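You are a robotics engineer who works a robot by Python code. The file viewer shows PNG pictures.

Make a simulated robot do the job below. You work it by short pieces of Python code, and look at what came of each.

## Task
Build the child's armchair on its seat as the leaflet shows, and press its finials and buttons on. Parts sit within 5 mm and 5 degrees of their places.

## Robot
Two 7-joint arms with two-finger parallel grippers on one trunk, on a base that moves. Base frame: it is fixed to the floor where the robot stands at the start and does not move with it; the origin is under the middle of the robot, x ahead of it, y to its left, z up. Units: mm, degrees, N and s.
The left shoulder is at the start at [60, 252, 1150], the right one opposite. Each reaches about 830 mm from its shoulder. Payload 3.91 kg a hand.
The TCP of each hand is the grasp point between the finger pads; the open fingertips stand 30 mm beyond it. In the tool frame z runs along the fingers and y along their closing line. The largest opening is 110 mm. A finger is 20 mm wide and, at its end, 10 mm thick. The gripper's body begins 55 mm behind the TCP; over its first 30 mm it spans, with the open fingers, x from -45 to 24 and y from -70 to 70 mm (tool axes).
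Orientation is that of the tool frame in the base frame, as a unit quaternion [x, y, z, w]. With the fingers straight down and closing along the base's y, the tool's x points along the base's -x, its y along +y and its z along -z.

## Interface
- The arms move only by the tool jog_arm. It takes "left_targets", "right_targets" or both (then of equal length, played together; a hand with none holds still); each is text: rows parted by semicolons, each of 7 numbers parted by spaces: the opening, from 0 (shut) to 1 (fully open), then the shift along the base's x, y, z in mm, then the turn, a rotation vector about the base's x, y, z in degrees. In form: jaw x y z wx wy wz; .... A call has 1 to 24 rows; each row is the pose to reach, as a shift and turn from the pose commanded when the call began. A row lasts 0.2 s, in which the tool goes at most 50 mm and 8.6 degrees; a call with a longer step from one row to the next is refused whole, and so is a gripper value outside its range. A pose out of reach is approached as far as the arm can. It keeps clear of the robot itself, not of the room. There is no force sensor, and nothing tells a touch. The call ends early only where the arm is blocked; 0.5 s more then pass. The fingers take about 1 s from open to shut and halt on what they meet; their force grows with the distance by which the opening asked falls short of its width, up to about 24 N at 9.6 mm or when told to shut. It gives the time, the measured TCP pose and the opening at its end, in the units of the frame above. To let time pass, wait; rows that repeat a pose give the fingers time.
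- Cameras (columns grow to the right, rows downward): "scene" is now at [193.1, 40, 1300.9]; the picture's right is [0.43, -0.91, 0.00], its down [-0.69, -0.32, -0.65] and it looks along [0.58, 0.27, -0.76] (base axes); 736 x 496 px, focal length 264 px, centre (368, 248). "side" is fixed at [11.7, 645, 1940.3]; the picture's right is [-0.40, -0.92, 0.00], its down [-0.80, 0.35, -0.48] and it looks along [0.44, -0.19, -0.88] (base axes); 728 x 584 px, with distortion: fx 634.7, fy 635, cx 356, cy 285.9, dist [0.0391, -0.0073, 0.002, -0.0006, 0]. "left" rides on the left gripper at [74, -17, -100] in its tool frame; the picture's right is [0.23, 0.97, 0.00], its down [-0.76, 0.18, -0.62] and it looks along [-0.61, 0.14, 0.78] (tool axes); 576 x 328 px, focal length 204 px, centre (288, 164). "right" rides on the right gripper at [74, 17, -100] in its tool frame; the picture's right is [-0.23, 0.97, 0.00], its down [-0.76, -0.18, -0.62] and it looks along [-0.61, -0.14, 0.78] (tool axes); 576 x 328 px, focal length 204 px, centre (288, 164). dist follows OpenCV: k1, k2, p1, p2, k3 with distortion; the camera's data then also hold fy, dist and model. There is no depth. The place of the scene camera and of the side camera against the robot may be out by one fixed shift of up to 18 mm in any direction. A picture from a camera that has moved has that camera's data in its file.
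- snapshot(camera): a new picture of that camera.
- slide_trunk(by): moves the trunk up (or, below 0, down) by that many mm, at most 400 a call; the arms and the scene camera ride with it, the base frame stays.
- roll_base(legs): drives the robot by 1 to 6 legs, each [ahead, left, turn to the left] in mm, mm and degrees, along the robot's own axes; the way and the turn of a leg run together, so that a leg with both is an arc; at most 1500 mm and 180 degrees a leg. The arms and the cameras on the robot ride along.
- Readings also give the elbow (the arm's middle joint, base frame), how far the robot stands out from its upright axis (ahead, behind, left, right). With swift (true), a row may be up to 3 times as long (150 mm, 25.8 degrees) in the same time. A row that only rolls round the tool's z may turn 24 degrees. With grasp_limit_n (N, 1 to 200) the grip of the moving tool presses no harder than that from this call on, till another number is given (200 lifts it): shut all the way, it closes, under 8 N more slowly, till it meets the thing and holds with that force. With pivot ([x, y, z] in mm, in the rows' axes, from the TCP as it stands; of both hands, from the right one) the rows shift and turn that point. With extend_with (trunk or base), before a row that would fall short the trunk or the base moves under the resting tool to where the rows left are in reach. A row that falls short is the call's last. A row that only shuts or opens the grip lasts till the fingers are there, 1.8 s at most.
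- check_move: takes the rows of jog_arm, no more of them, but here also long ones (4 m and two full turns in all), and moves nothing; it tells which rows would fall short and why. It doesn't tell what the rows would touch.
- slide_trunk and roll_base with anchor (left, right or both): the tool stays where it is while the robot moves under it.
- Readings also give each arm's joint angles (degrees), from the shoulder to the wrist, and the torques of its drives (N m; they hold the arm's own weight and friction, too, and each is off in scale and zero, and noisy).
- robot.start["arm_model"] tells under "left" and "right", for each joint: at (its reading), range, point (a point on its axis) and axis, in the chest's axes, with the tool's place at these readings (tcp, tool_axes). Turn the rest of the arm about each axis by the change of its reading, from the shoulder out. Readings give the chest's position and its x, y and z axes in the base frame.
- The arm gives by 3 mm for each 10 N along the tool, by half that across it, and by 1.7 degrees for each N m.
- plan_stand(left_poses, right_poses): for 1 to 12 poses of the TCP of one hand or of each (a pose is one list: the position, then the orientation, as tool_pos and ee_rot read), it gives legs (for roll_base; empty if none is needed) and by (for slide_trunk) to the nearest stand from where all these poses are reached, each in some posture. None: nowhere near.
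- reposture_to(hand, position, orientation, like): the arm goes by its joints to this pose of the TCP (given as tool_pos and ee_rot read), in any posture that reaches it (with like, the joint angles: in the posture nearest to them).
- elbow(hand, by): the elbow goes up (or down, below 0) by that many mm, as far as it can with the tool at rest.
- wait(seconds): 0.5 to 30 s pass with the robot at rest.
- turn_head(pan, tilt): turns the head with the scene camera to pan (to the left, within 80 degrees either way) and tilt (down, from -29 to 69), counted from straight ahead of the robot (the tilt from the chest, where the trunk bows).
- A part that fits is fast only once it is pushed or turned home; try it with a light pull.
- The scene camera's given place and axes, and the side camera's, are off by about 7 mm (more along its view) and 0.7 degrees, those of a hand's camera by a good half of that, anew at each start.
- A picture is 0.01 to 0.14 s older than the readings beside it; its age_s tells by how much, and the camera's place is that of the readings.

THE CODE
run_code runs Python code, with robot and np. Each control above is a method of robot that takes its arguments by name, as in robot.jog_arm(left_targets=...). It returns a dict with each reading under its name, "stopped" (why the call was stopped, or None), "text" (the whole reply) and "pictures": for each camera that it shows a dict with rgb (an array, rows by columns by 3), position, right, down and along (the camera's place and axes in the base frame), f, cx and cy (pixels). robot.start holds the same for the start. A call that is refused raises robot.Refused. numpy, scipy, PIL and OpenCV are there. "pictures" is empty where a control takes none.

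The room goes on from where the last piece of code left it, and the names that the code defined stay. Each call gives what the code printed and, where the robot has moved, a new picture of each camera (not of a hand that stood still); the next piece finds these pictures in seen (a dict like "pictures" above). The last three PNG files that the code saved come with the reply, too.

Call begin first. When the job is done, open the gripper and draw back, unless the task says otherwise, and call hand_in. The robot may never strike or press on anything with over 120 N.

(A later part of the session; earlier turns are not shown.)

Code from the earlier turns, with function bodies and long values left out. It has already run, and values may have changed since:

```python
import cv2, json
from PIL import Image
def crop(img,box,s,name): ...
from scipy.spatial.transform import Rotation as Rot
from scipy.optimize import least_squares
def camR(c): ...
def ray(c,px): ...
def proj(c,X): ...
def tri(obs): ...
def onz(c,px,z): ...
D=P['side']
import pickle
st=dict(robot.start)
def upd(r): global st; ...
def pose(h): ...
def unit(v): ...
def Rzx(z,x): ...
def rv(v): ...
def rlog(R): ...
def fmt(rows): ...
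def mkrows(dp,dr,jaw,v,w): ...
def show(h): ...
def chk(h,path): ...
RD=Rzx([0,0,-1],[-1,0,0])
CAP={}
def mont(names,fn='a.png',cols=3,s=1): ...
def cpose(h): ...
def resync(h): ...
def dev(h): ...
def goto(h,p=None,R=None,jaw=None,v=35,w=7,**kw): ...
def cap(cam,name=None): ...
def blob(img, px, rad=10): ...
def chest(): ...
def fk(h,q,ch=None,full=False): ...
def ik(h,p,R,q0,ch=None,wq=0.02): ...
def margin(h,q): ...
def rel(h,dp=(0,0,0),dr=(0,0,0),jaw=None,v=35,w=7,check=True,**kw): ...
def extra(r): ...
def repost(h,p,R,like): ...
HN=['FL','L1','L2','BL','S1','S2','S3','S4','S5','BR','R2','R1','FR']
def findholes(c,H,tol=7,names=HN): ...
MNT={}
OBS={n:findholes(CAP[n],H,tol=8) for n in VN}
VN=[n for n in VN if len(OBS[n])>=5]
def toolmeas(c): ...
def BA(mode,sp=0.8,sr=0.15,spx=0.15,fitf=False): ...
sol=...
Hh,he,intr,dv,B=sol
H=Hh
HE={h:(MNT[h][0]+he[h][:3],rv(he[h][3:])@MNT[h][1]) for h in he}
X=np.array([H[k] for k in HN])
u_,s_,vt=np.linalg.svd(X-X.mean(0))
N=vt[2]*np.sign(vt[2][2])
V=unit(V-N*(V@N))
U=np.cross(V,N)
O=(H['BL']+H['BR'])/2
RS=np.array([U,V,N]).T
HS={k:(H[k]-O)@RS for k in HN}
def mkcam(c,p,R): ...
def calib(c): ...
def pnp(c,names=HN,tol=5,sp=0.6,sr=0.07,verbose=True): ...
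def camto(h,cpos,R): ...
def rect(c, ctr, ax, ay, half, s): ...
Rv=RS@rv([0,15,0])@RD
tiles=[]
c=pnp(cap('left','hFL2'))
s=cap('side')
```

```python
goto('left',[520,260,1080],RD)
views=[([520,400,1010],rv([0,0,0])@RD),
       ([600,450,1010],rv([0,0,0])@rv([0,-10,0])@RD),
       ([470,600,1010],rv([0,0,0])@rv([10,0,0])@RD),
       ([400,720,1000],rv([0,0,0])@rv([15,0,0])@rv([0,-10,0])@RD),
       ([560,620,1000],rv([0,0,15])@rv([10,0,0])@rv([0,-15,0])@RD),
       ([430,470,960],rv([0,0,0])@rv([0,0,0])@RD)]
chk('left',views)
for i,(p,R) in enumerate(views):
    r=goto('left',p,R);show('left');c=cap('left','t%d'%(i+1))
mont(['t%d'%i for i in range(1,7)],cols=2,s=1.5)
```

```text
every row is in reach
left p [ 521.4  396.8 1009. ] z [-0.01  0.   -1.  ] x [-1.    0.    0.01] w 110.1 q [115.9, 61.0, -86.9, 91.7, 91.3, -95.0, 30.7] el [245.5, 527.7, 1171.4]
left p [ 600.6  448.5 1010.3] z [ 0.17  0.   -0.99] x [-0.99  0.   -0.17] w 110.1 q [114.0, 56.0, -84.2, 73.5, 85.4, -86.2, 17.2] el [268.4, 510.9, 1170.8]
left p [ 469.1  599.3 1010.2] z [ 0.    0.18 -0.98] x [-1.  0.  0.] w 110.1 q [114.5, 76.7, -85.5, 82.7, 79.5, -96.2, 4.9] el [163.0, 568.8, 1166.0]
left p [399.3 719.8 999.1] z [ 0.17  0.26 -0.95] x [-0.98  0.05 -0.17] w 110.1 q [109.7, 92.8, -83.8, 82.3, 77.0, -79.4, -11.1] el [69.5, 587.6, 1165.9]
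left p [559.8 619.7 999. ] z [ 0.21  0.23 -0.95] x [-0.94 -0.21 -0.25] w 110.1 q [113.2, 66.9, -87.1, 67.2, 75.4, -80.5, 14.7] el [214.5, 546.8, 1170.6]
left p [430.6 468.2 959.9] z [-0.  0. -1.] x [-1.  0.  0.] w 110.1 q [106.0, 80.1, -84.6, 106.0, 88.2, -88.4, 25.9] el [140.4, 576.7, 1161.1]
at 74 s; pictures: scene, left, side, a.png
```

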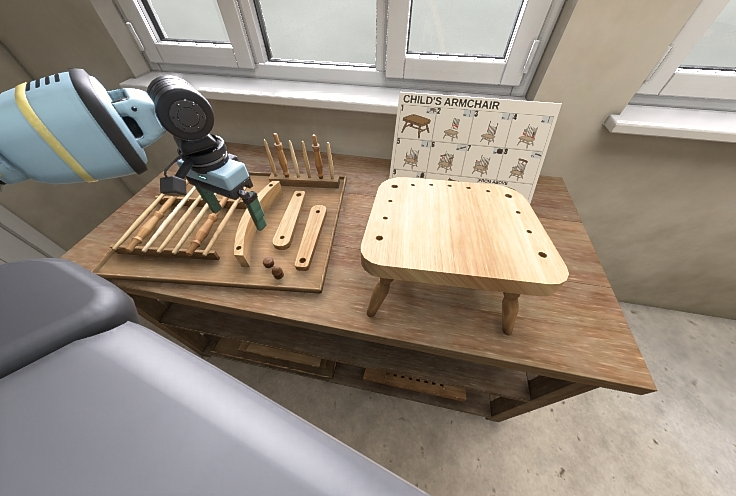

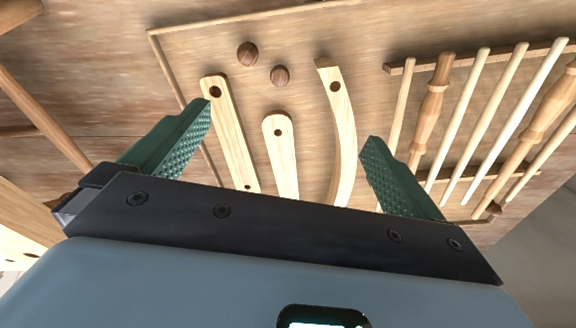

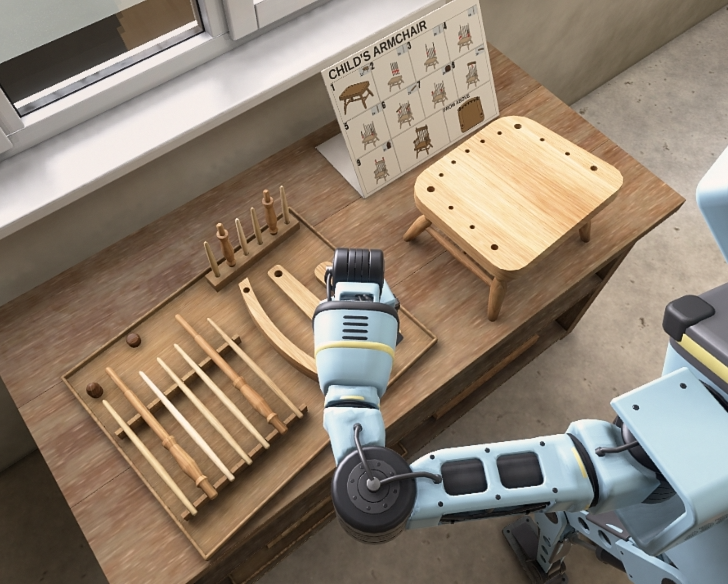

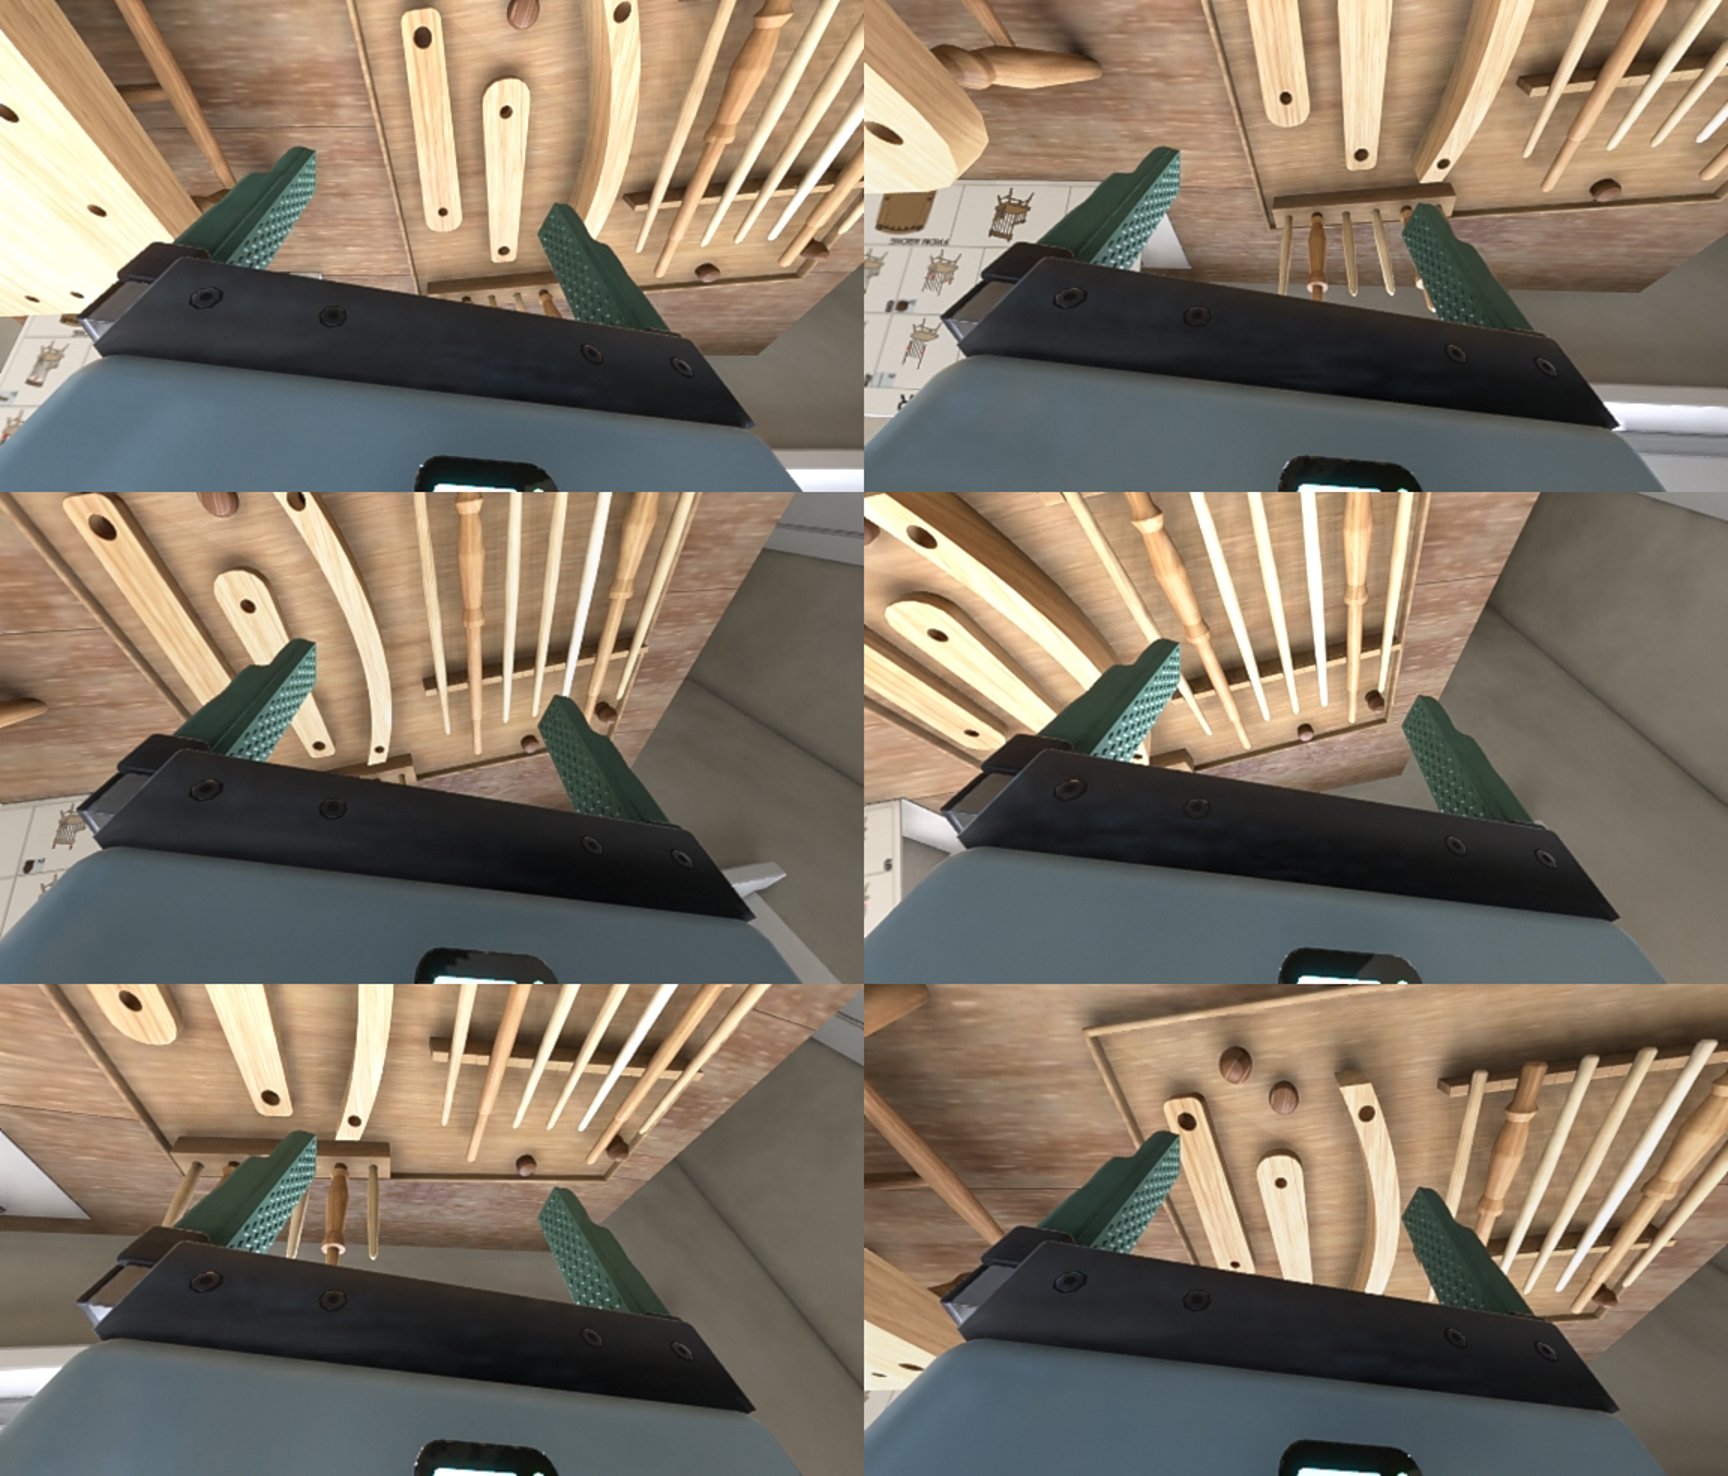

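```python
T={n:calib(CAP[n]) for n in ['t%d'%i for i in range(1,7)]+['l1','l2','l6','l7','l11','l12','lt0']}
def m2(x,y,s=1.5,w=864,h=492):
    i=int(y//h)*2+int(x//w);return 't%d'%(i+1),((x%w+.5)/s-.5,(y%h+.5)/s-.5)
def trib(pts,rad=9,useblob=True):
    ob=[]
    for x,y in pts:
        n,px=m2(x,y);b=blob(T[n]['rgb'],px,rad) if useblob else None
        ob.append((T[n],b[0] if b else px))
    return tri(ob)
F={}
F['A1big']=trib([(422,37),(102,527),(1186,1121)],12)
F['A1small']=trib([(442,212),(1286,98),(972,733),(130,1000),(1235,1265)])
F['A2small']=trib([(506,111),(248,606),(937,635),(1281,1183)])
F['A2big']=trib([(503,251),(1360,155),(319,745),(270,1097)])
F['Cnear']=trib([(622,12),(922,536),(1367,1113)],12)
F['Cfar']=trib([(1443,163),(379,749),(355,1121)],7)
F['tip1']=trib([(640,251),(1527,157),(447,735),(1208,734),(445,1126)],useblob=False)
F['tipP1']=trib([(659,276),(1546,191),(477,754),(1247,749),(471,1161)],useblob=False)
F['tip2']=trib([(705,245),(1612,147),(506,722),(1267,719),(518,1126)],useblob=False)
F['tip3']=trib([(737,243),(1655,144),(537,715),(1296,713),(551,1128)],useblob=False)
F['tip4']=trib([(771,238),(1700,139),(1323,707),(581,1130)],useblob=False)
F['tipP2']=trib([(782,266),(1352,722),(590,1163)],useblob=False)
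F['tip5']=trib([(620,699),(1382,691),(642,1133),(1625,1286)],useblob=False)
F['trayFL']=trib([(808,274),(1722,198),(1388,721),(609,1180)],useblob=False)
for k,v in F.items():print(k,v)
print(np.linalg.norm(F['A1big'][0]-F['A1small'][0]),np.linalg.norm(F['A2big'][0]-F['A2small'][0]),np.linalg.norm(F['Cnear'][0]-F['Cfar'][0]))
# side camera
sd=CAP['side0'];pairs=[]
guess={'BL':(430.5,189),'BR':(517,126),'FR':(594,168),'FL':(494,247),'L1':(471,227),'L2':(451,208),'S1':(441,174.5),'S2':(453,162),'S3':(467,151),'S4':(482,141),'S5':(499,133),'R2':(542,140),'R1':(568,154)}
for k,px in guess.items():
    b=blob(sd['rgb'],px,7)
    if b: pairs.append((H[k],b[0]))
sd1=CAP['side1']=seen['side']
for k,px in {'A1big':(389,330),'A1small':(328,273),'A2small':(337,330),'A2big':(278,273),'Cnear':(332,375),'Cfar':(246,290)}.items():
    b=blob(D['rgb'],px,6);print(k,b)
    pairs.append((F[k][0],b[0] if b else np.array(px)))
for k,px in {'tip1':(208.3,318.5),'tipP1':(177,315),'tip2':(175.3,344.3),'tip3':(158.3,358),'tip4':(140.3,371.7),'tipP2':(107.5,368),'tip5':(104,400.3)}.items(): pairs.append((F[k][0],np.array(px)))
def adj(c,x):
    d=dict(c);R=rv(x[3:])@camR(c);d['position']=c['position']+x[:3];d['right'],d['down'],d['along']=R.T;return d
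X=np.array([p[0] for p in pairs]);u=np.array([p[1] for p in pairs])
wts=np.r_[np.ones(len(pairs)-7),np.ones(7)*.3][:,None]
s=least_squares(lambda x:np.r_[((proj(adj(sd,x),X)-u)*wts).ravel()/.3,x[:3]/15,x[3:]/1],np.zeros(6),loss='soft_l1');SX=s.x;print(s.x,(proj(adj(sd,s.x),X)-u).T)
def side(c=None): return adj(c or cap('side'),SX)
SD=side(sd)
```

```text
A1big (array([476.2 , 374.61, 782.51]), [0.13, 0.18, 0.13])
A1small (array([645.29, 436.17, 784.29]), [0.6, 0.49, 0.41, 0.21, 0.45])
A2small (array([517.45, 469.12, 784.31]), [0.55, 0.4, 0.45, 0.34])
A2big (array([687.03, 532.33, 783.62]), [0.7, 0.58, 0.34, 0.12])
Cnear (array([423.79, 519.52, 816.81]), [0.39, 0.21, 0.45])
Cfar (array([658.05, 607.24, 815.69]), [0.35, 0.03, 0.33])
tip1 (array([635.55, 694.87, 802.65]), [0.92, 0.62, 1.52, 2.52, 2.18])
tipP1 (array([668.03, 749.31, 802.08]), [0.07, 0.74, 0.52, 0.45, 1.67])
tip2 (array([607.04, 770.3 , 800.94]), [1.02, 1.57, 1.66, 1.36, 2.1])
tip3 (array([594.52, 809.28, 799.78]), [2.17, 1.93, 2.61, 1.56, 1.53])
tip4 (array([580.01, 841.97, 801.67]), [0.39, 1.95, 0.97, 1.55])
tipP2 (array([614.19, 900.46, 799.68]), [1.5, 0.58, 1.52])
tip5 (array([554.78, 924.01, 797.68]), [1.44, 1.18, 0.27, 0.85])
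trayFL (array([633.28, 981.88, 780.57]), [3.74, 2.87, 1.04, 1.57])
179.95593515367617 180.98020222983797 250.1472533538598
A1big (array([389.1 , 330.11]), np.float64(49.91756850103614))
A1small (array([327.98, 273.  ]), np.float64(26.263437684583575))
A2small (array([337.35, 329.84]), np.float64(30.323432343234327))
A2big (array([277.84, 273.19]), np.float64(45.57403189066059))
Cnear (array([331.62, 374.41]), np.float64(35.83829787234043))
Cfar (array([246.03, 289.63]), np.float64(29.552428506581933))
[ 6.19  8.88 -4.57 -0.28  0.03  0.05] [[ 0.09  0.02 -0.03 -0.08 -0.03  0.1   0.12 -0.03  0.02  0.06  0.02 -0.11 -0.12 -0.06  0.1  -0.01  0.06 -0.01  0.02  0.14 -0.04 -0.03 -1.06  1.59 -0.6  -2.21]
 [ 0.14 -0.16 -0.13  0.11  0.01  0.03  0.08  0.   -0.03  0.02 -0.05  0.01 -0.09  0.07  0.06 -0.03  0.11 -0.13  0.18 -0.68 -0.63  0.28 -0.03 -1.   -0.67  0.05]]
at 74 s; pictures: none, as the robot has not moved
```

```python
TU=unit([np.cos(np.radians(20.3)),np.sin(np.radians(20.3)),0]);TV=np.cross([0,0,1],TU)
def grid(img,half,s,step=10,lab=50):
    hx,hy=(half,half) if np.isscalar(half) else half
    img=img.copy()
    for v in range(-int(hx//step)*step,int(hx)+1,step):
        x=int((v+hx)*s);cv2.line(img,(x,0),(x,14 if v%lab==0 else 7),(0,0,255),1)
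        if v%lab==0: cv2.putText(img,str(v),(x+2,26),0,0.45,(0,0,255),1)
    for v in range(-int(hy//step)*step,int(hy)+1,step):
        y=int((v+hy)*s);cv2.line(img,(0,y),(14 if v%lab==0 else 7,y),(0,0,255),1)
        if v%lab==0: cv2.putText(img,str(v),(16,y+4),0,0.45,(0,0,255),1)
    return img
ctr=np.array([460,750,803.])
Image.fromarray(grid(rect(SD,ctr,TU,-TV,(200,170),4),(200,170),4)).save('a.png')
Image.fromarray(grid(rect(T['t6'],ctr,TU,-TV,(200,170),4),(200,170),4)).save('b.png')
print(tri([(SD,(303,416)),(T['t6'],m2(1480,1071)[1])]),tri([(SD,(284,432)),(T['t6'],m2(1535,1064)[1])]),tri([(SD,(268,448)),(T['t6'],m2(1591,1056)[1])]))
print('tray corner',tri([(SD,(437,340)),(T['t6'],m2(1085,1030)[1])]))
```

```text
(array([377.21, 596.78, 800.74]), [0.98, 0.98]) (array([364.37, 638.47, 795.32]), [0.14, 0.14]) (array([349.42, 674.96, 795.84]), [0.87, 0.87])
tray corner (array([424.76, 291.88, 769.27]), [1.24, 1.24])
at 74 s; pictures: a.png, b.png
```

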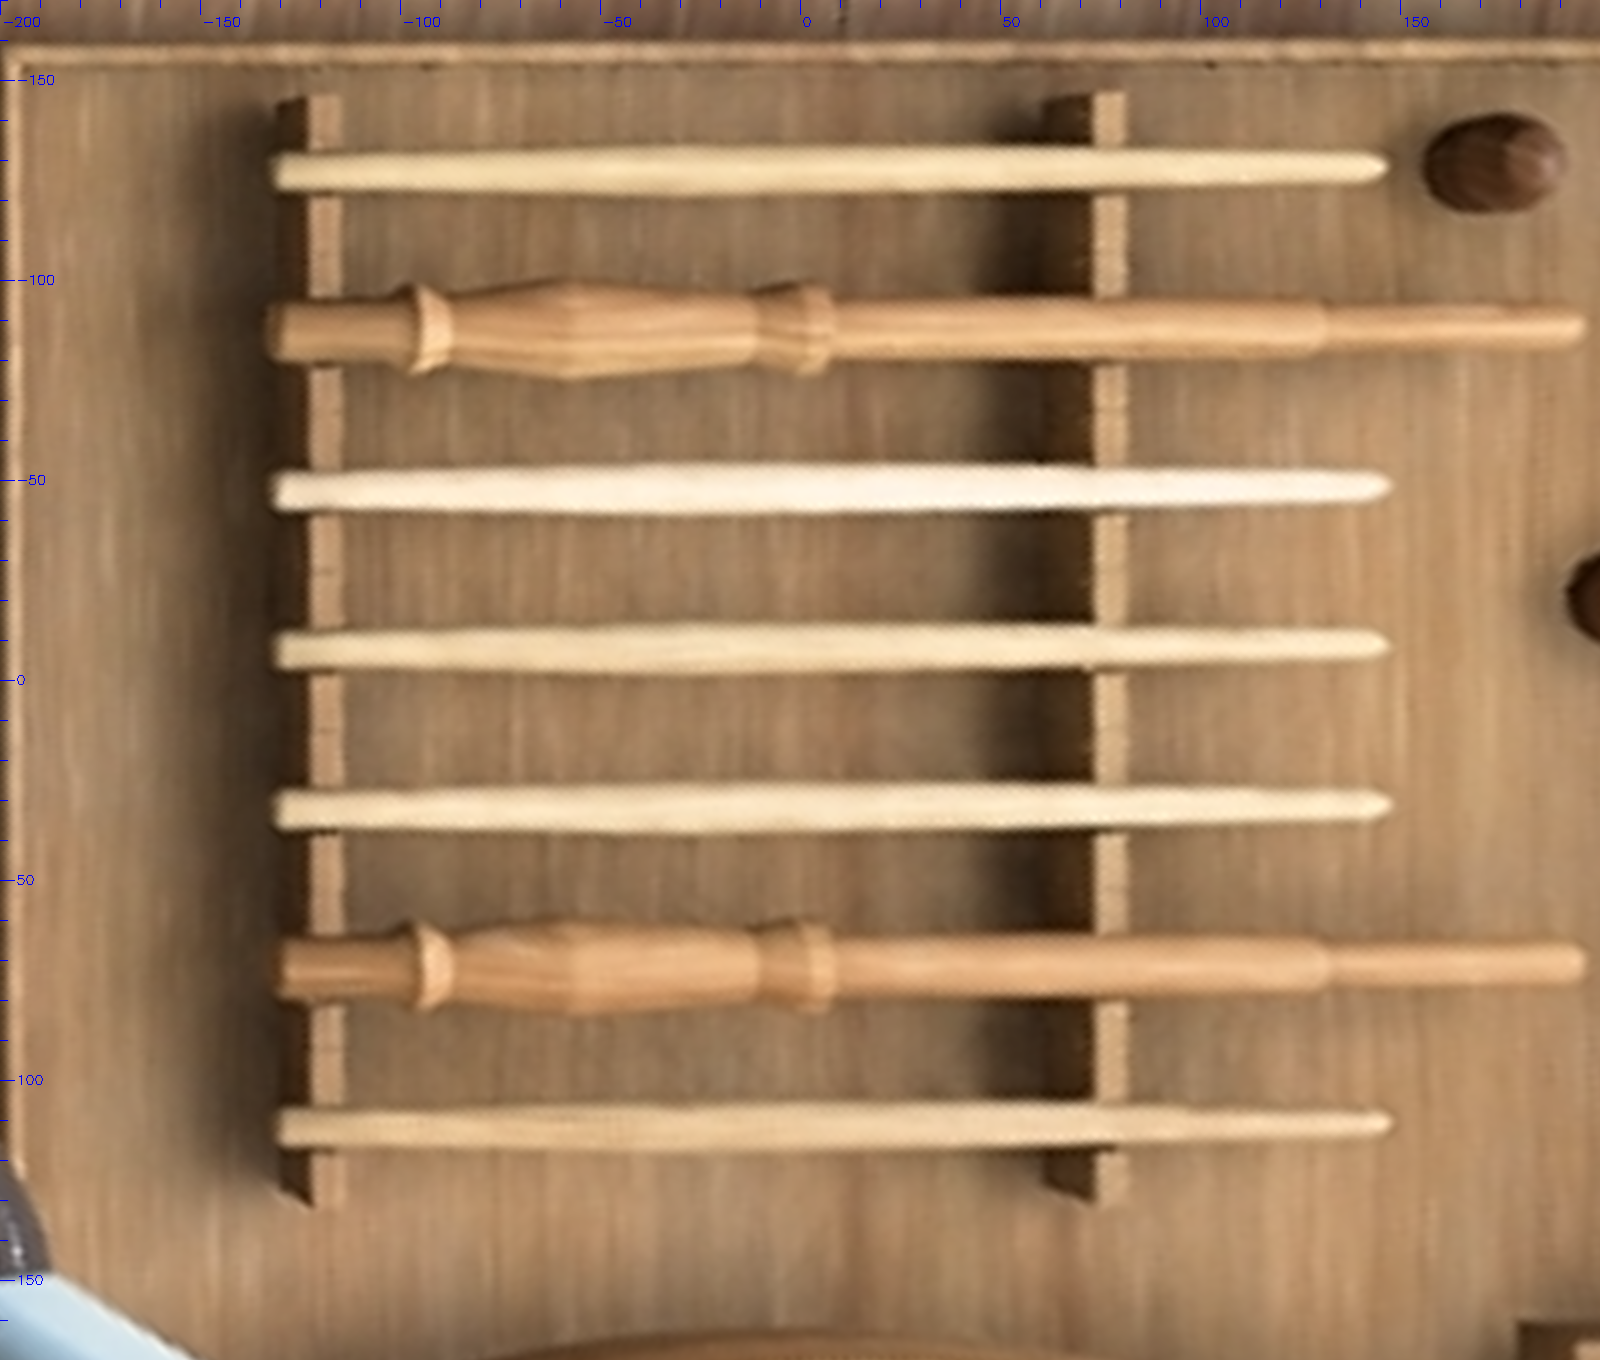

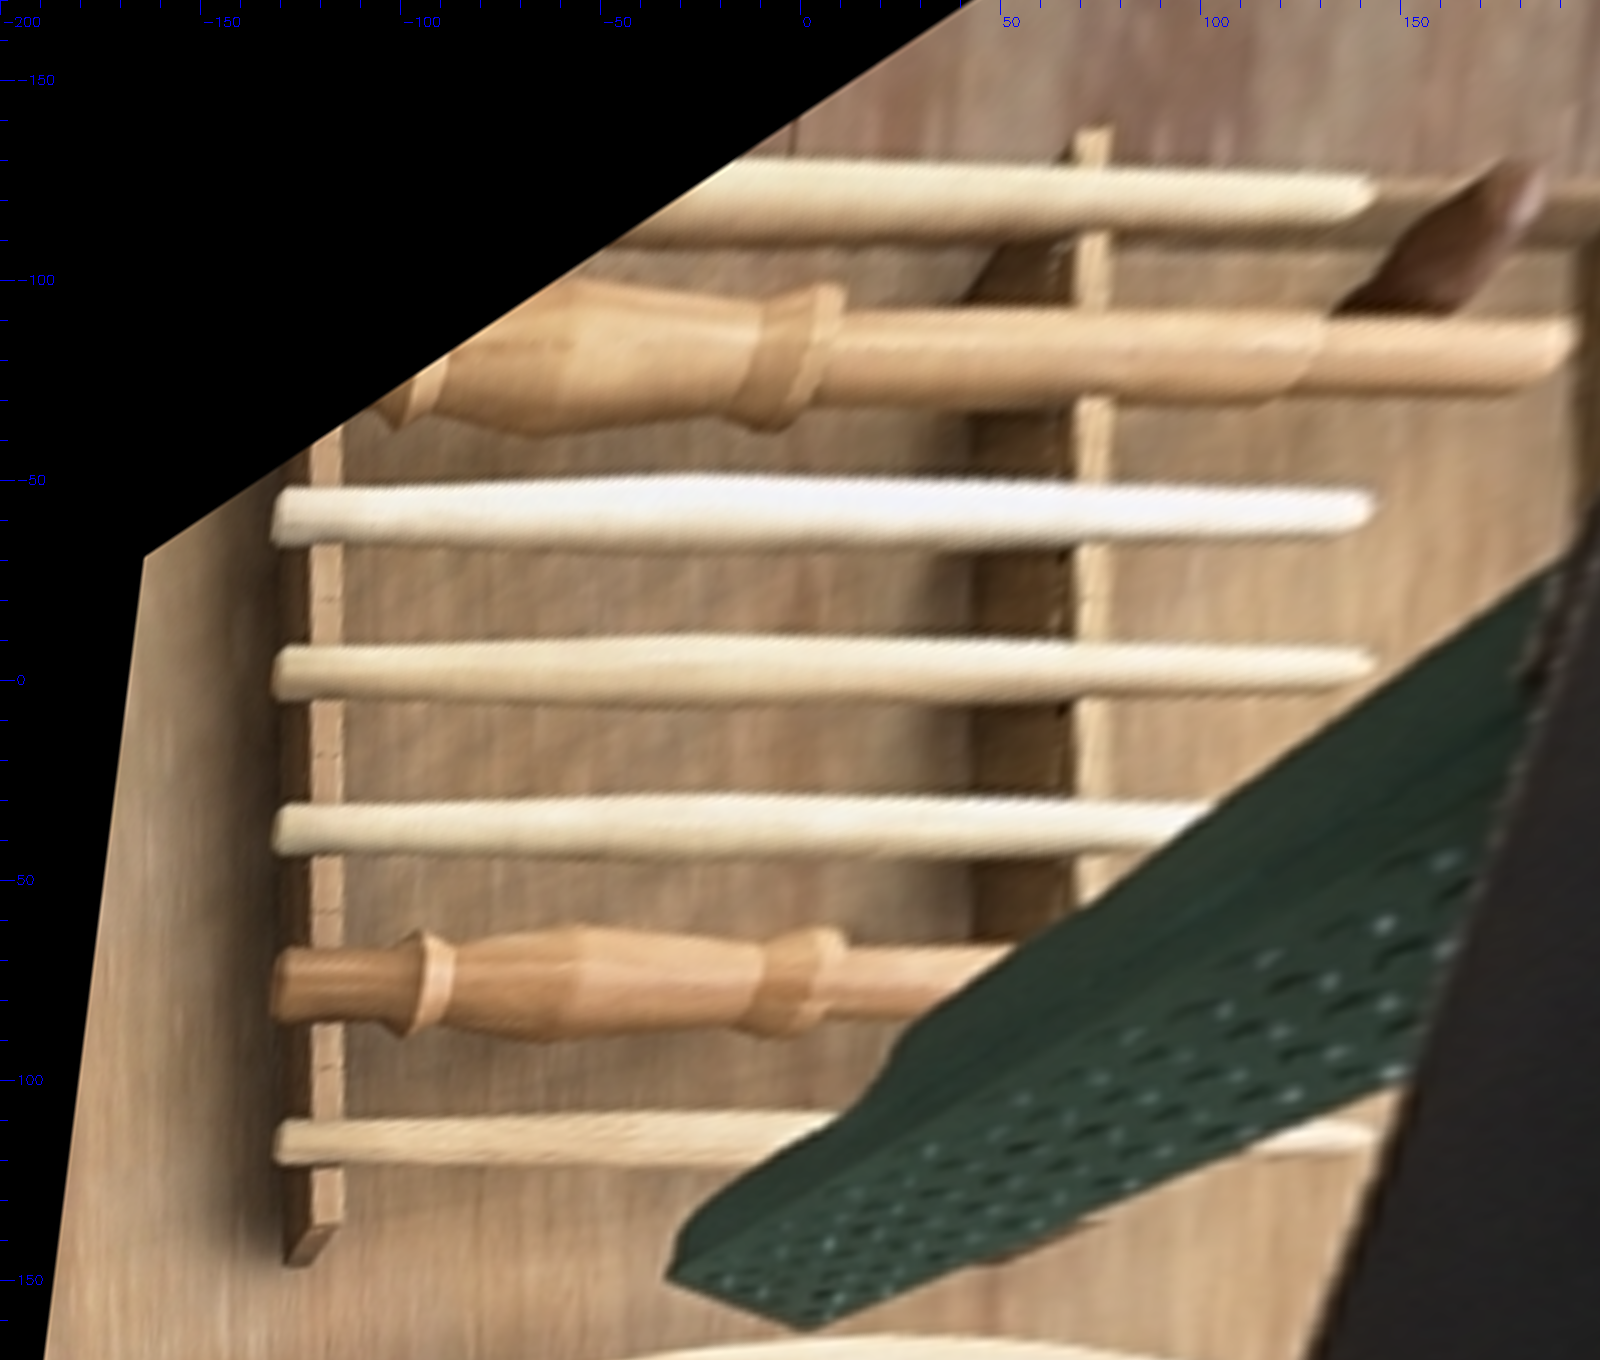

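```python
def zmatch(cs,xy,half,zs):
    out=[]
    for z in zs:
        ims=[]
        for c in cs:
            g=rect(c,[xy[0],xy[1],z],TU,-TV,half,1).astype(np.float32).mean(2);g=g-cv2.GaussianBlur(g,(0,0),5);ims.append(g/g.std())
        out.append(np.mean([(a*b).mean() for i,a in enumerate(ims) for b in ims[:i]]))
    return zs[int(np.argmax(out))],round(max(out),2)
zs=np.arange(740,785,.5)
print('tray',zmatch([T['t2'],T['t5'],T['t1']],(690,660),22,zs),zmatch([T['t2'],T['t5'],T['t1']],(710,440),18,zs))
print('table',zmatch([T['t2'],T['t1'],T['l6']],(640,320),22,zs))
s=cap('side');SDn=side(s)
for px in[(683,201),(300,510),(560,310),(222,583),(108,583),(0,300)]: print(px,onz(SDn,px,757))
print('foot toe',onz(SDn,(508,530),20),onz(SDn,(525,520),20))
crop(s['rgb'],(450,380,728,584),4,'a.png')
L4=calib(CAP['l4']);crop(L4['rgb'],(0,0,230,200),4,'b.png')
r=robot.plan_stand(left_poses=[[419,871,798,*Rot.from_matrix(Rzx([0,0,-1],-TU)).as_quat()],[740,17,1047,*Rot.from_matrix(RS@rv([0,0,-35])@Rzx([1,0,0],[0,0,-1])).as_quat()]]);print(r['text'])
```

```text
tray (np.float64(761.5), np.float32(0.09)) (np.float64(769.5), np.float32(0.75))
table (np.float64(763.5), np.float32(0.88))
(683, 201) [ 512.57 -380.77  757.  ]
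(300, 510) [234.59 660.48 757.  ]
(560, 310) [386.75  24.24 757.  ]
(222, 583) [179.94 820.76 757.  ]
(108, 583) [257.49 992.8  757.  ]
(0, 300) [ 871.54 1074.59  757.  ]
foot toe [ 85.12 145.12  20.  ] [88.99 87.14 20.  ]
legs: [[75.0, 225.0, 0.0], [0.0, 0.0, -15.0]]
by: -100.0
at 74 s; pictures: scene, side, a.png, b.png
```

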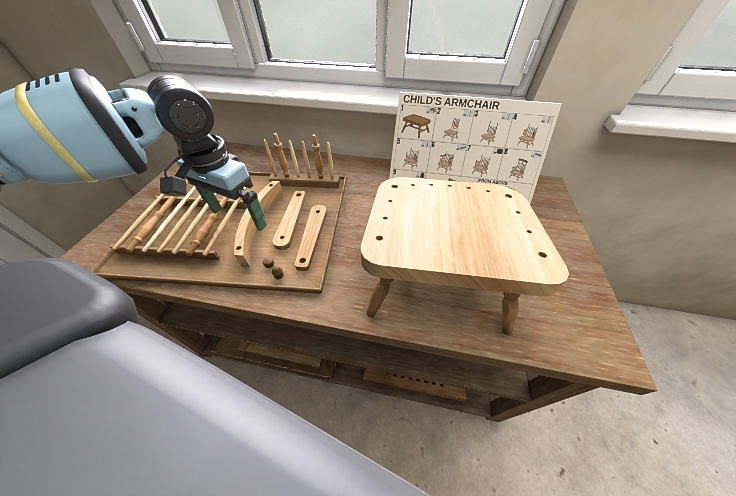

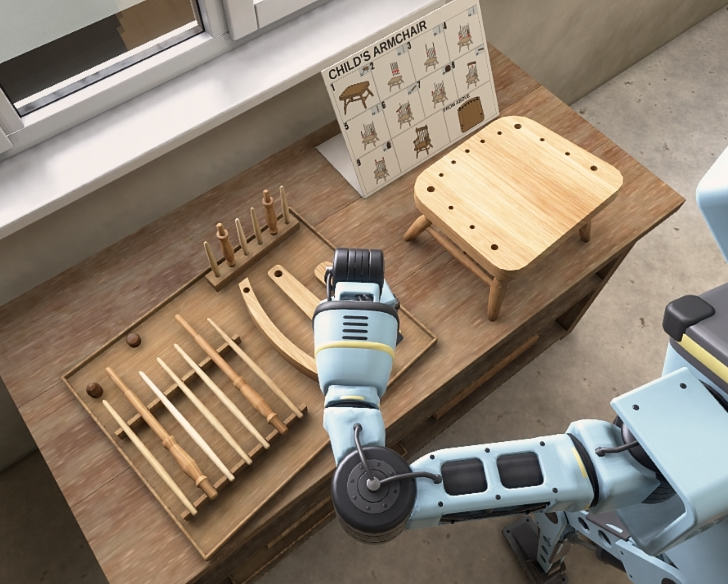

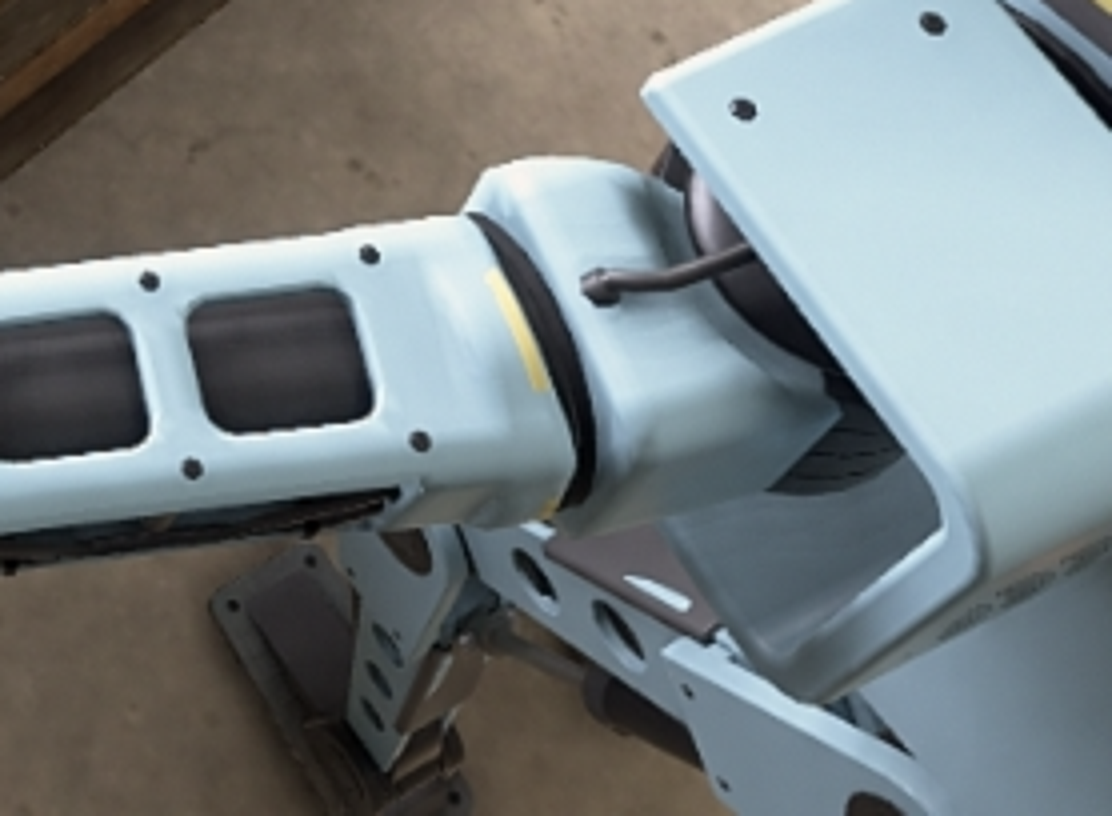

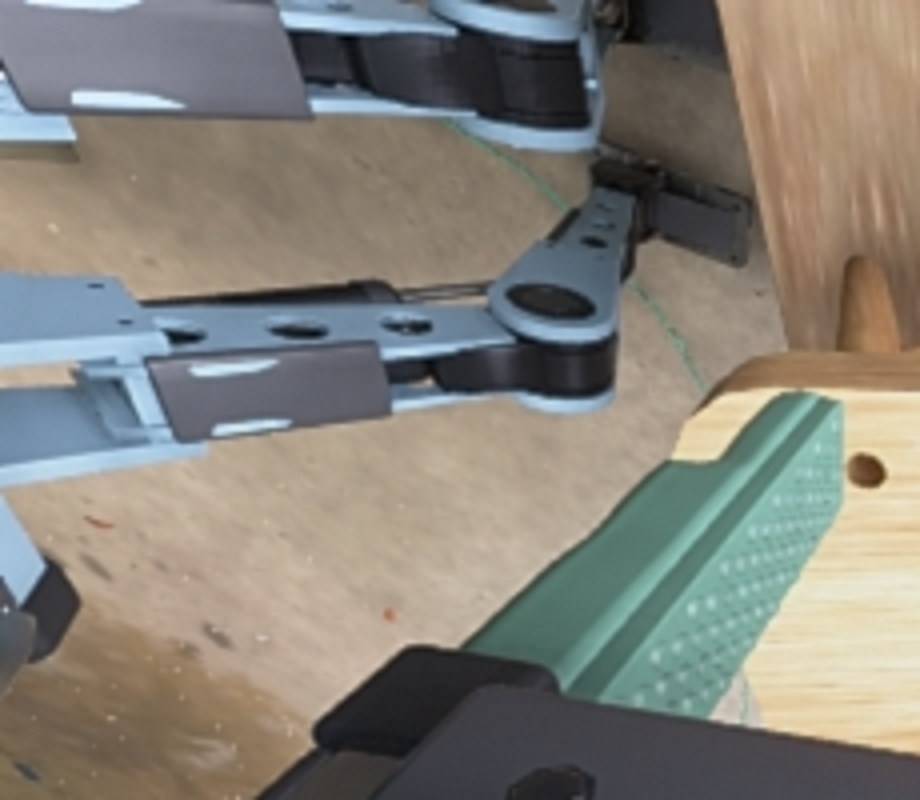

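```python
goto('left',[440,420,1100],rv([0,-20,0])@RD)
def base(legs,**kw):
    r=upd(robot.roll_base(legs=legs,**kw));resync('left');resync('right');print(r['stopped'],extra(r),st['robot x, y, heading'],st['chest position'],st['stands out']);return r
def trunk(by,**kw):
    r=upd(robot.slide_trunk(by=by,**kw));resync('left');resync('right');print(r['stopped'],extra(r),st['chest position'],st['chest axes'],st['trunk travel left (down, up)']);return r
base([[40,200,0]]);show('left');show('right')
trunk(-100);show('left');show('right')
```

```text
None [] [41.3, 197.2, -0.2] [78.6, 197.6, 1175.7] [533.0, 280.0, 647.0, 582.0]
left p [ 480.8  615.8 1100.9] z [ 0.34  0.   -0.94] x [-0.94  0.   -0.34] w 110.1 q [115.3, 81.8, -70.9, 119.0, 88.2, -92.3, 36.8] el [172.3, 776.0, 1182.4]
right p [ 521.  -133.2 1151.6] z [ 0.  0. -1.] x [-1. -0. -0.] w 110.1 q [147.8, 55.1, -106.3, 97.9, 110.6, -99.5, 41.5] el [276.3, -313.2, 1277.3]
None [] [99.9, 197.3, 1075.3] [[0.848, -0.0025, -0.5299], [0.003, 1.0, 0.0], [0.5299, -0.0015, 0.848]] [-329.0, 186.0]
left p [ 482.7  613.6 1000.4] z [ 0.34 -0.   -0.94] x [-0.94  0.   -0.34] w 110.1 q [84.8, 80.3, -27.2, 122.7, 86.4, -99.5, 37.3] el [188.5, 773.0, 1047.5]
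right p [ 520.8 -133.  1052.3] z [ 0.  0. -1.] x [-1. -0. -0.] w 110.1 q [130.2, 57.2, -69.7, 102.5, 101.1, -115.3, 48.4] el [316.9, -319.4, 1104.4]
at 80 s; pictures: scene, right, left, side
```

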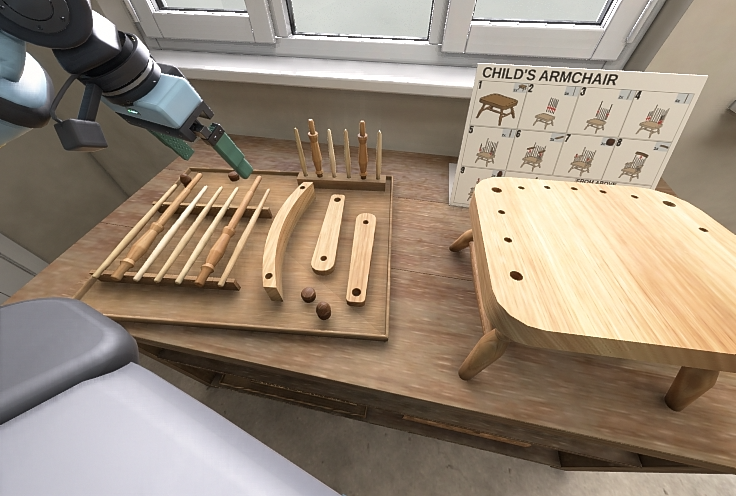

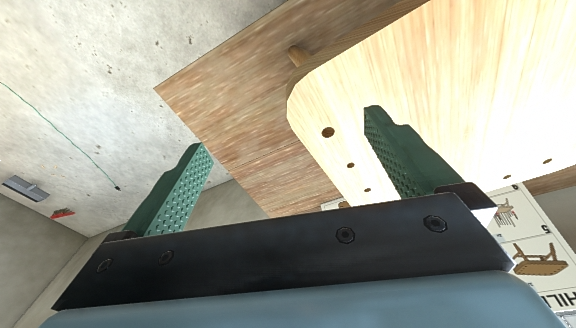

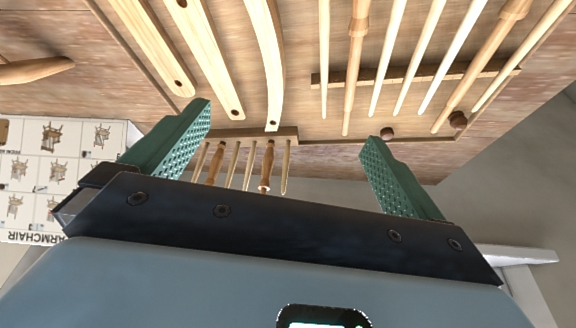

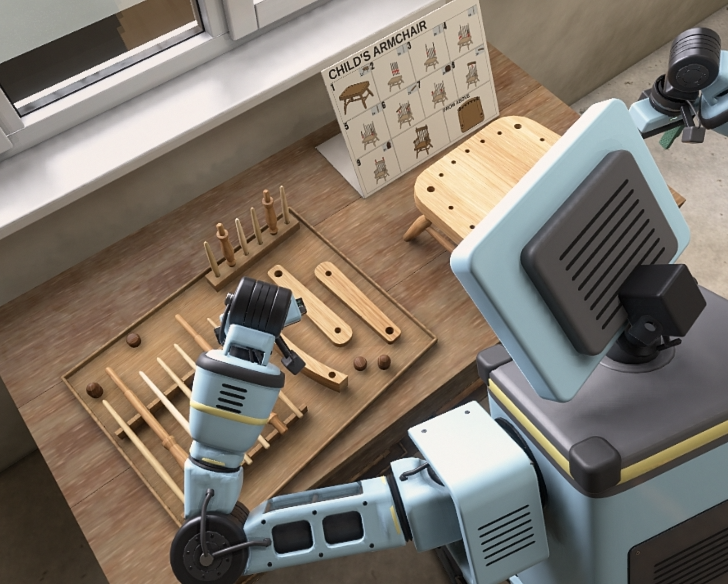

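```python
c=pnp(cap('right'),sp=3,sr=.3,tol=8)
def rodpt(s,t,z=797): return np.array([460,750,z])+s*TU+t*TV
def sim(h,path,n=8,q=None,ch=None):
    q=np.array(st[h+'_joint angles']) if q is None else q;p0,R0=fk(h,q,ch)
    for p,R in path:
        mm=999;em=0
        for i in range(1,n+1):
            q,e=ik(h,p0+(np.array(p)-p0)*i/n,rv(rlog(R@R0.T)*i/n)@R0,q,ch);mm=min(mm,margin(h,q));em=max(em,e)
        p0,R0=np.array(p,float),R;print(np.round(q),'err %.1f margin %.0f'%(em,mm),'elbow',fk(h,q,ch,True)[2][3].round())
    return q
for name,sg in(('A',-1),('B',1)):
    Rp=Rzx([0,0,-1],sg*TU);Ri=RS@rv([0,0,-20])@Rzx([1,0,0],[0,0,sg])
    path=[(rodpt(-25,-112,950),Rzx([0,0,-1],TV if sg>0 else -TU)),(rodpt(-25,-112,950),Rp),(rodpt(-25,-112,803),Rp),(rodpt(-25,-112,1000),Rp),(np.array([600,420,1100]),Ri),(H['S5']+N*130,Ri),(H['S5']+N*80,Ri)]
    print(name);sim('left',path);chk('left',path)
```

```text
pnp: too few ['S1']
A
[  85.   74.  -33.  111.   88. -113.   53.] err 0.0 margin 2 elbow [ 221.  764. 1020.]
[  85.   74.  -33.  111.   88. -113.   53.] err 0.0 margin 2 elbow [ 221.  764. 1020.]
[ 68.  76. -41. 112.  78. -90.  51.] err 0.0 margin 5 elbow [196. 767. 997.]
[ 109.   75.  -52.  109.   95. -115.   54.] err 0.0 margin 0 elbow [ 228.  765. 1058.]
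[104.  55. -57. 135.  15. -78.  71.] err 0.0 margin 6 elbow [ 324.  707. 1014.]
[116. -21. -74.  49.  -6. -67.  79.] err 0.0 margin 2 elbow [ 416.  301. 1042.]
[111. -21. -78.  51.  -9. -67.  83.] err 0.0 margin 2 elbow [ 414.  303. 1015.]
left hand would fall short: row 6, 7 (row 6: the arm would meet the robot's body; short by 24.0 mm and 0.0 degrees; no clear posture reaches the last pose from here; it does with the base 100.0 mm ahead and 0.0 to the left; it does with the tool turned by [-2.0, 0.0, -15.0] degrees about the base axes; with extend_with the robot looks for a place from which the rows are in reach)
B
[  86.   74.  -34.  111.   88. -113.  -37.] err 0.0 margin 2 elbow [ 221.  764. 1020.]
[  86.   74.  -34.  111.   89. -113. -127.] err 0.0 margin 2 elbow [ 221.  764. 1021.]
[  69.   76.  -42.  112.   78.  -90. -129.] err 0.0 margin 5 elbow [196. 767. 998.]
[ 109.   75.  -52.  109.   95. -115. -126.] err 0.0 margin 0 elbow [ 228.  765. 1058.]
[ 104.   55.  -57.  135.   15.  -78. -109.] err 0.0 margin 6 elbow [ 324.  707. 1014.]
[ 116.  -21.  -74.   49.   -6.  -67. -101.] err 0.0 margin 2 elbow [ 416.  301. 1042.]
[111. -21. -78.  51.  -9. -67. -97.] err 0.0 margin 2 elbow [ 414.  303. 1015.]
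left hand would fall short: row 6, 7 (row 6: the arm would meet the robot's body; short by 374.0 mm and 0.0 degrees; no clear posture reaches the last pose from here; it does with the base 0.0 mm ahead and -100.0 to the left; it does with the tool turned by [-2.0, -11.0, -10.0] degrees about the base axes; with extend_with the robot looks for a place from which the rows are in reach)
at 80 s; pictures: scene, side
```

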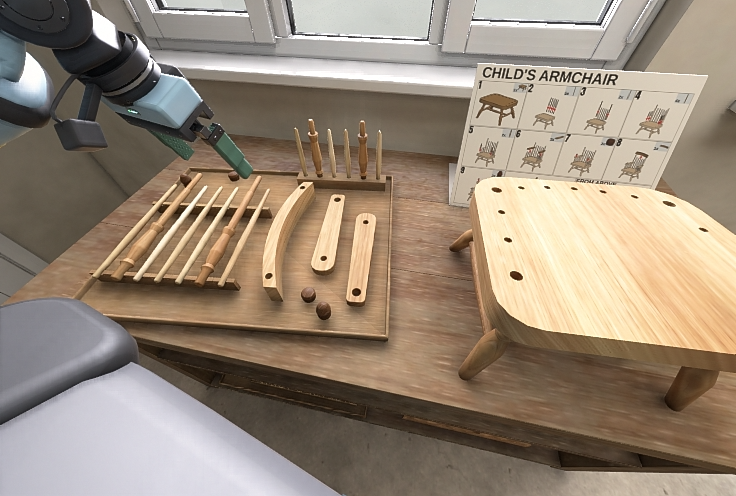

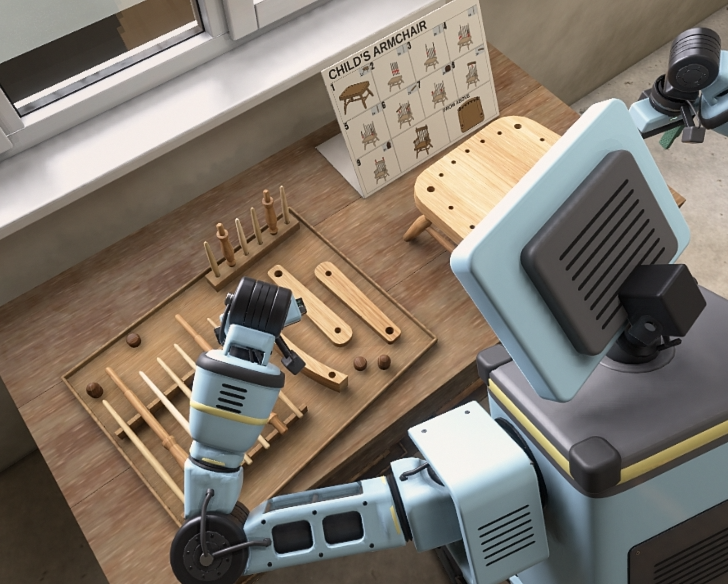

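```python
def overlay(c,pts,s=3,fn='a.png',box=None,col=(255,0,0),lines=()):
    im=c['rgb'];x0,y0,x1,y1=box or (0,0,im.shape[1],im.shape[0]);x0,y0=max(0,int(x0)),max(0,int(y0));x1,y1=int(x1),int(y1)
    im=cv2.resize(im[y0:y1,x0:x1],None,fx=s,fy=s,interpolation=cv2.INTER_CUBIC)
    f=lambda X:tuple(np.round((proj(c,X)-[x0,y0]+.5)*s-.5).astype(int).tolist())
    for X in pts: cv2.drawMarker(im,f(X),col,cv2.MARKER_CROSS,9,1)
    for a,b in lines: cv2.line(im,f(a),f(b),col,1,cv2.LINE_AA)
    if fn: Image.fromarray(im).save(fn)
    return im
c=calib(cap('right'));overlay(c,H.values(),box=(200,0,576,260))
print(findholes(c,H,tol=8));print({k:proj(c,H[k]) for k in('FR','R1','R2','S1','S2')})
```

```text
{'S1': (array([546.88, 160.77]), np.float64(0.8698296392277931)), 'S2': (array([506.61, 176.44]), np.float64(0.8040692132082178)), 'R2': (array([367.03, 189.67]), np.float64(0.8018188393111136)), 'R1': (array([350.14, 164.94]), np.float64(0.849862044110204)), 'FR': (array([327.58, 132.08]), np.float64(0.780232918596642))}
{'FR': array([327.96, 132.13]), 'R1': array([350.44, 165.06]), 'R2': array([367.35, 189.85]), 'S1': array([547.87, 160.99]), 'S2': array([507.31, 176.73])}
at 80 s; pictures: a.png
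```

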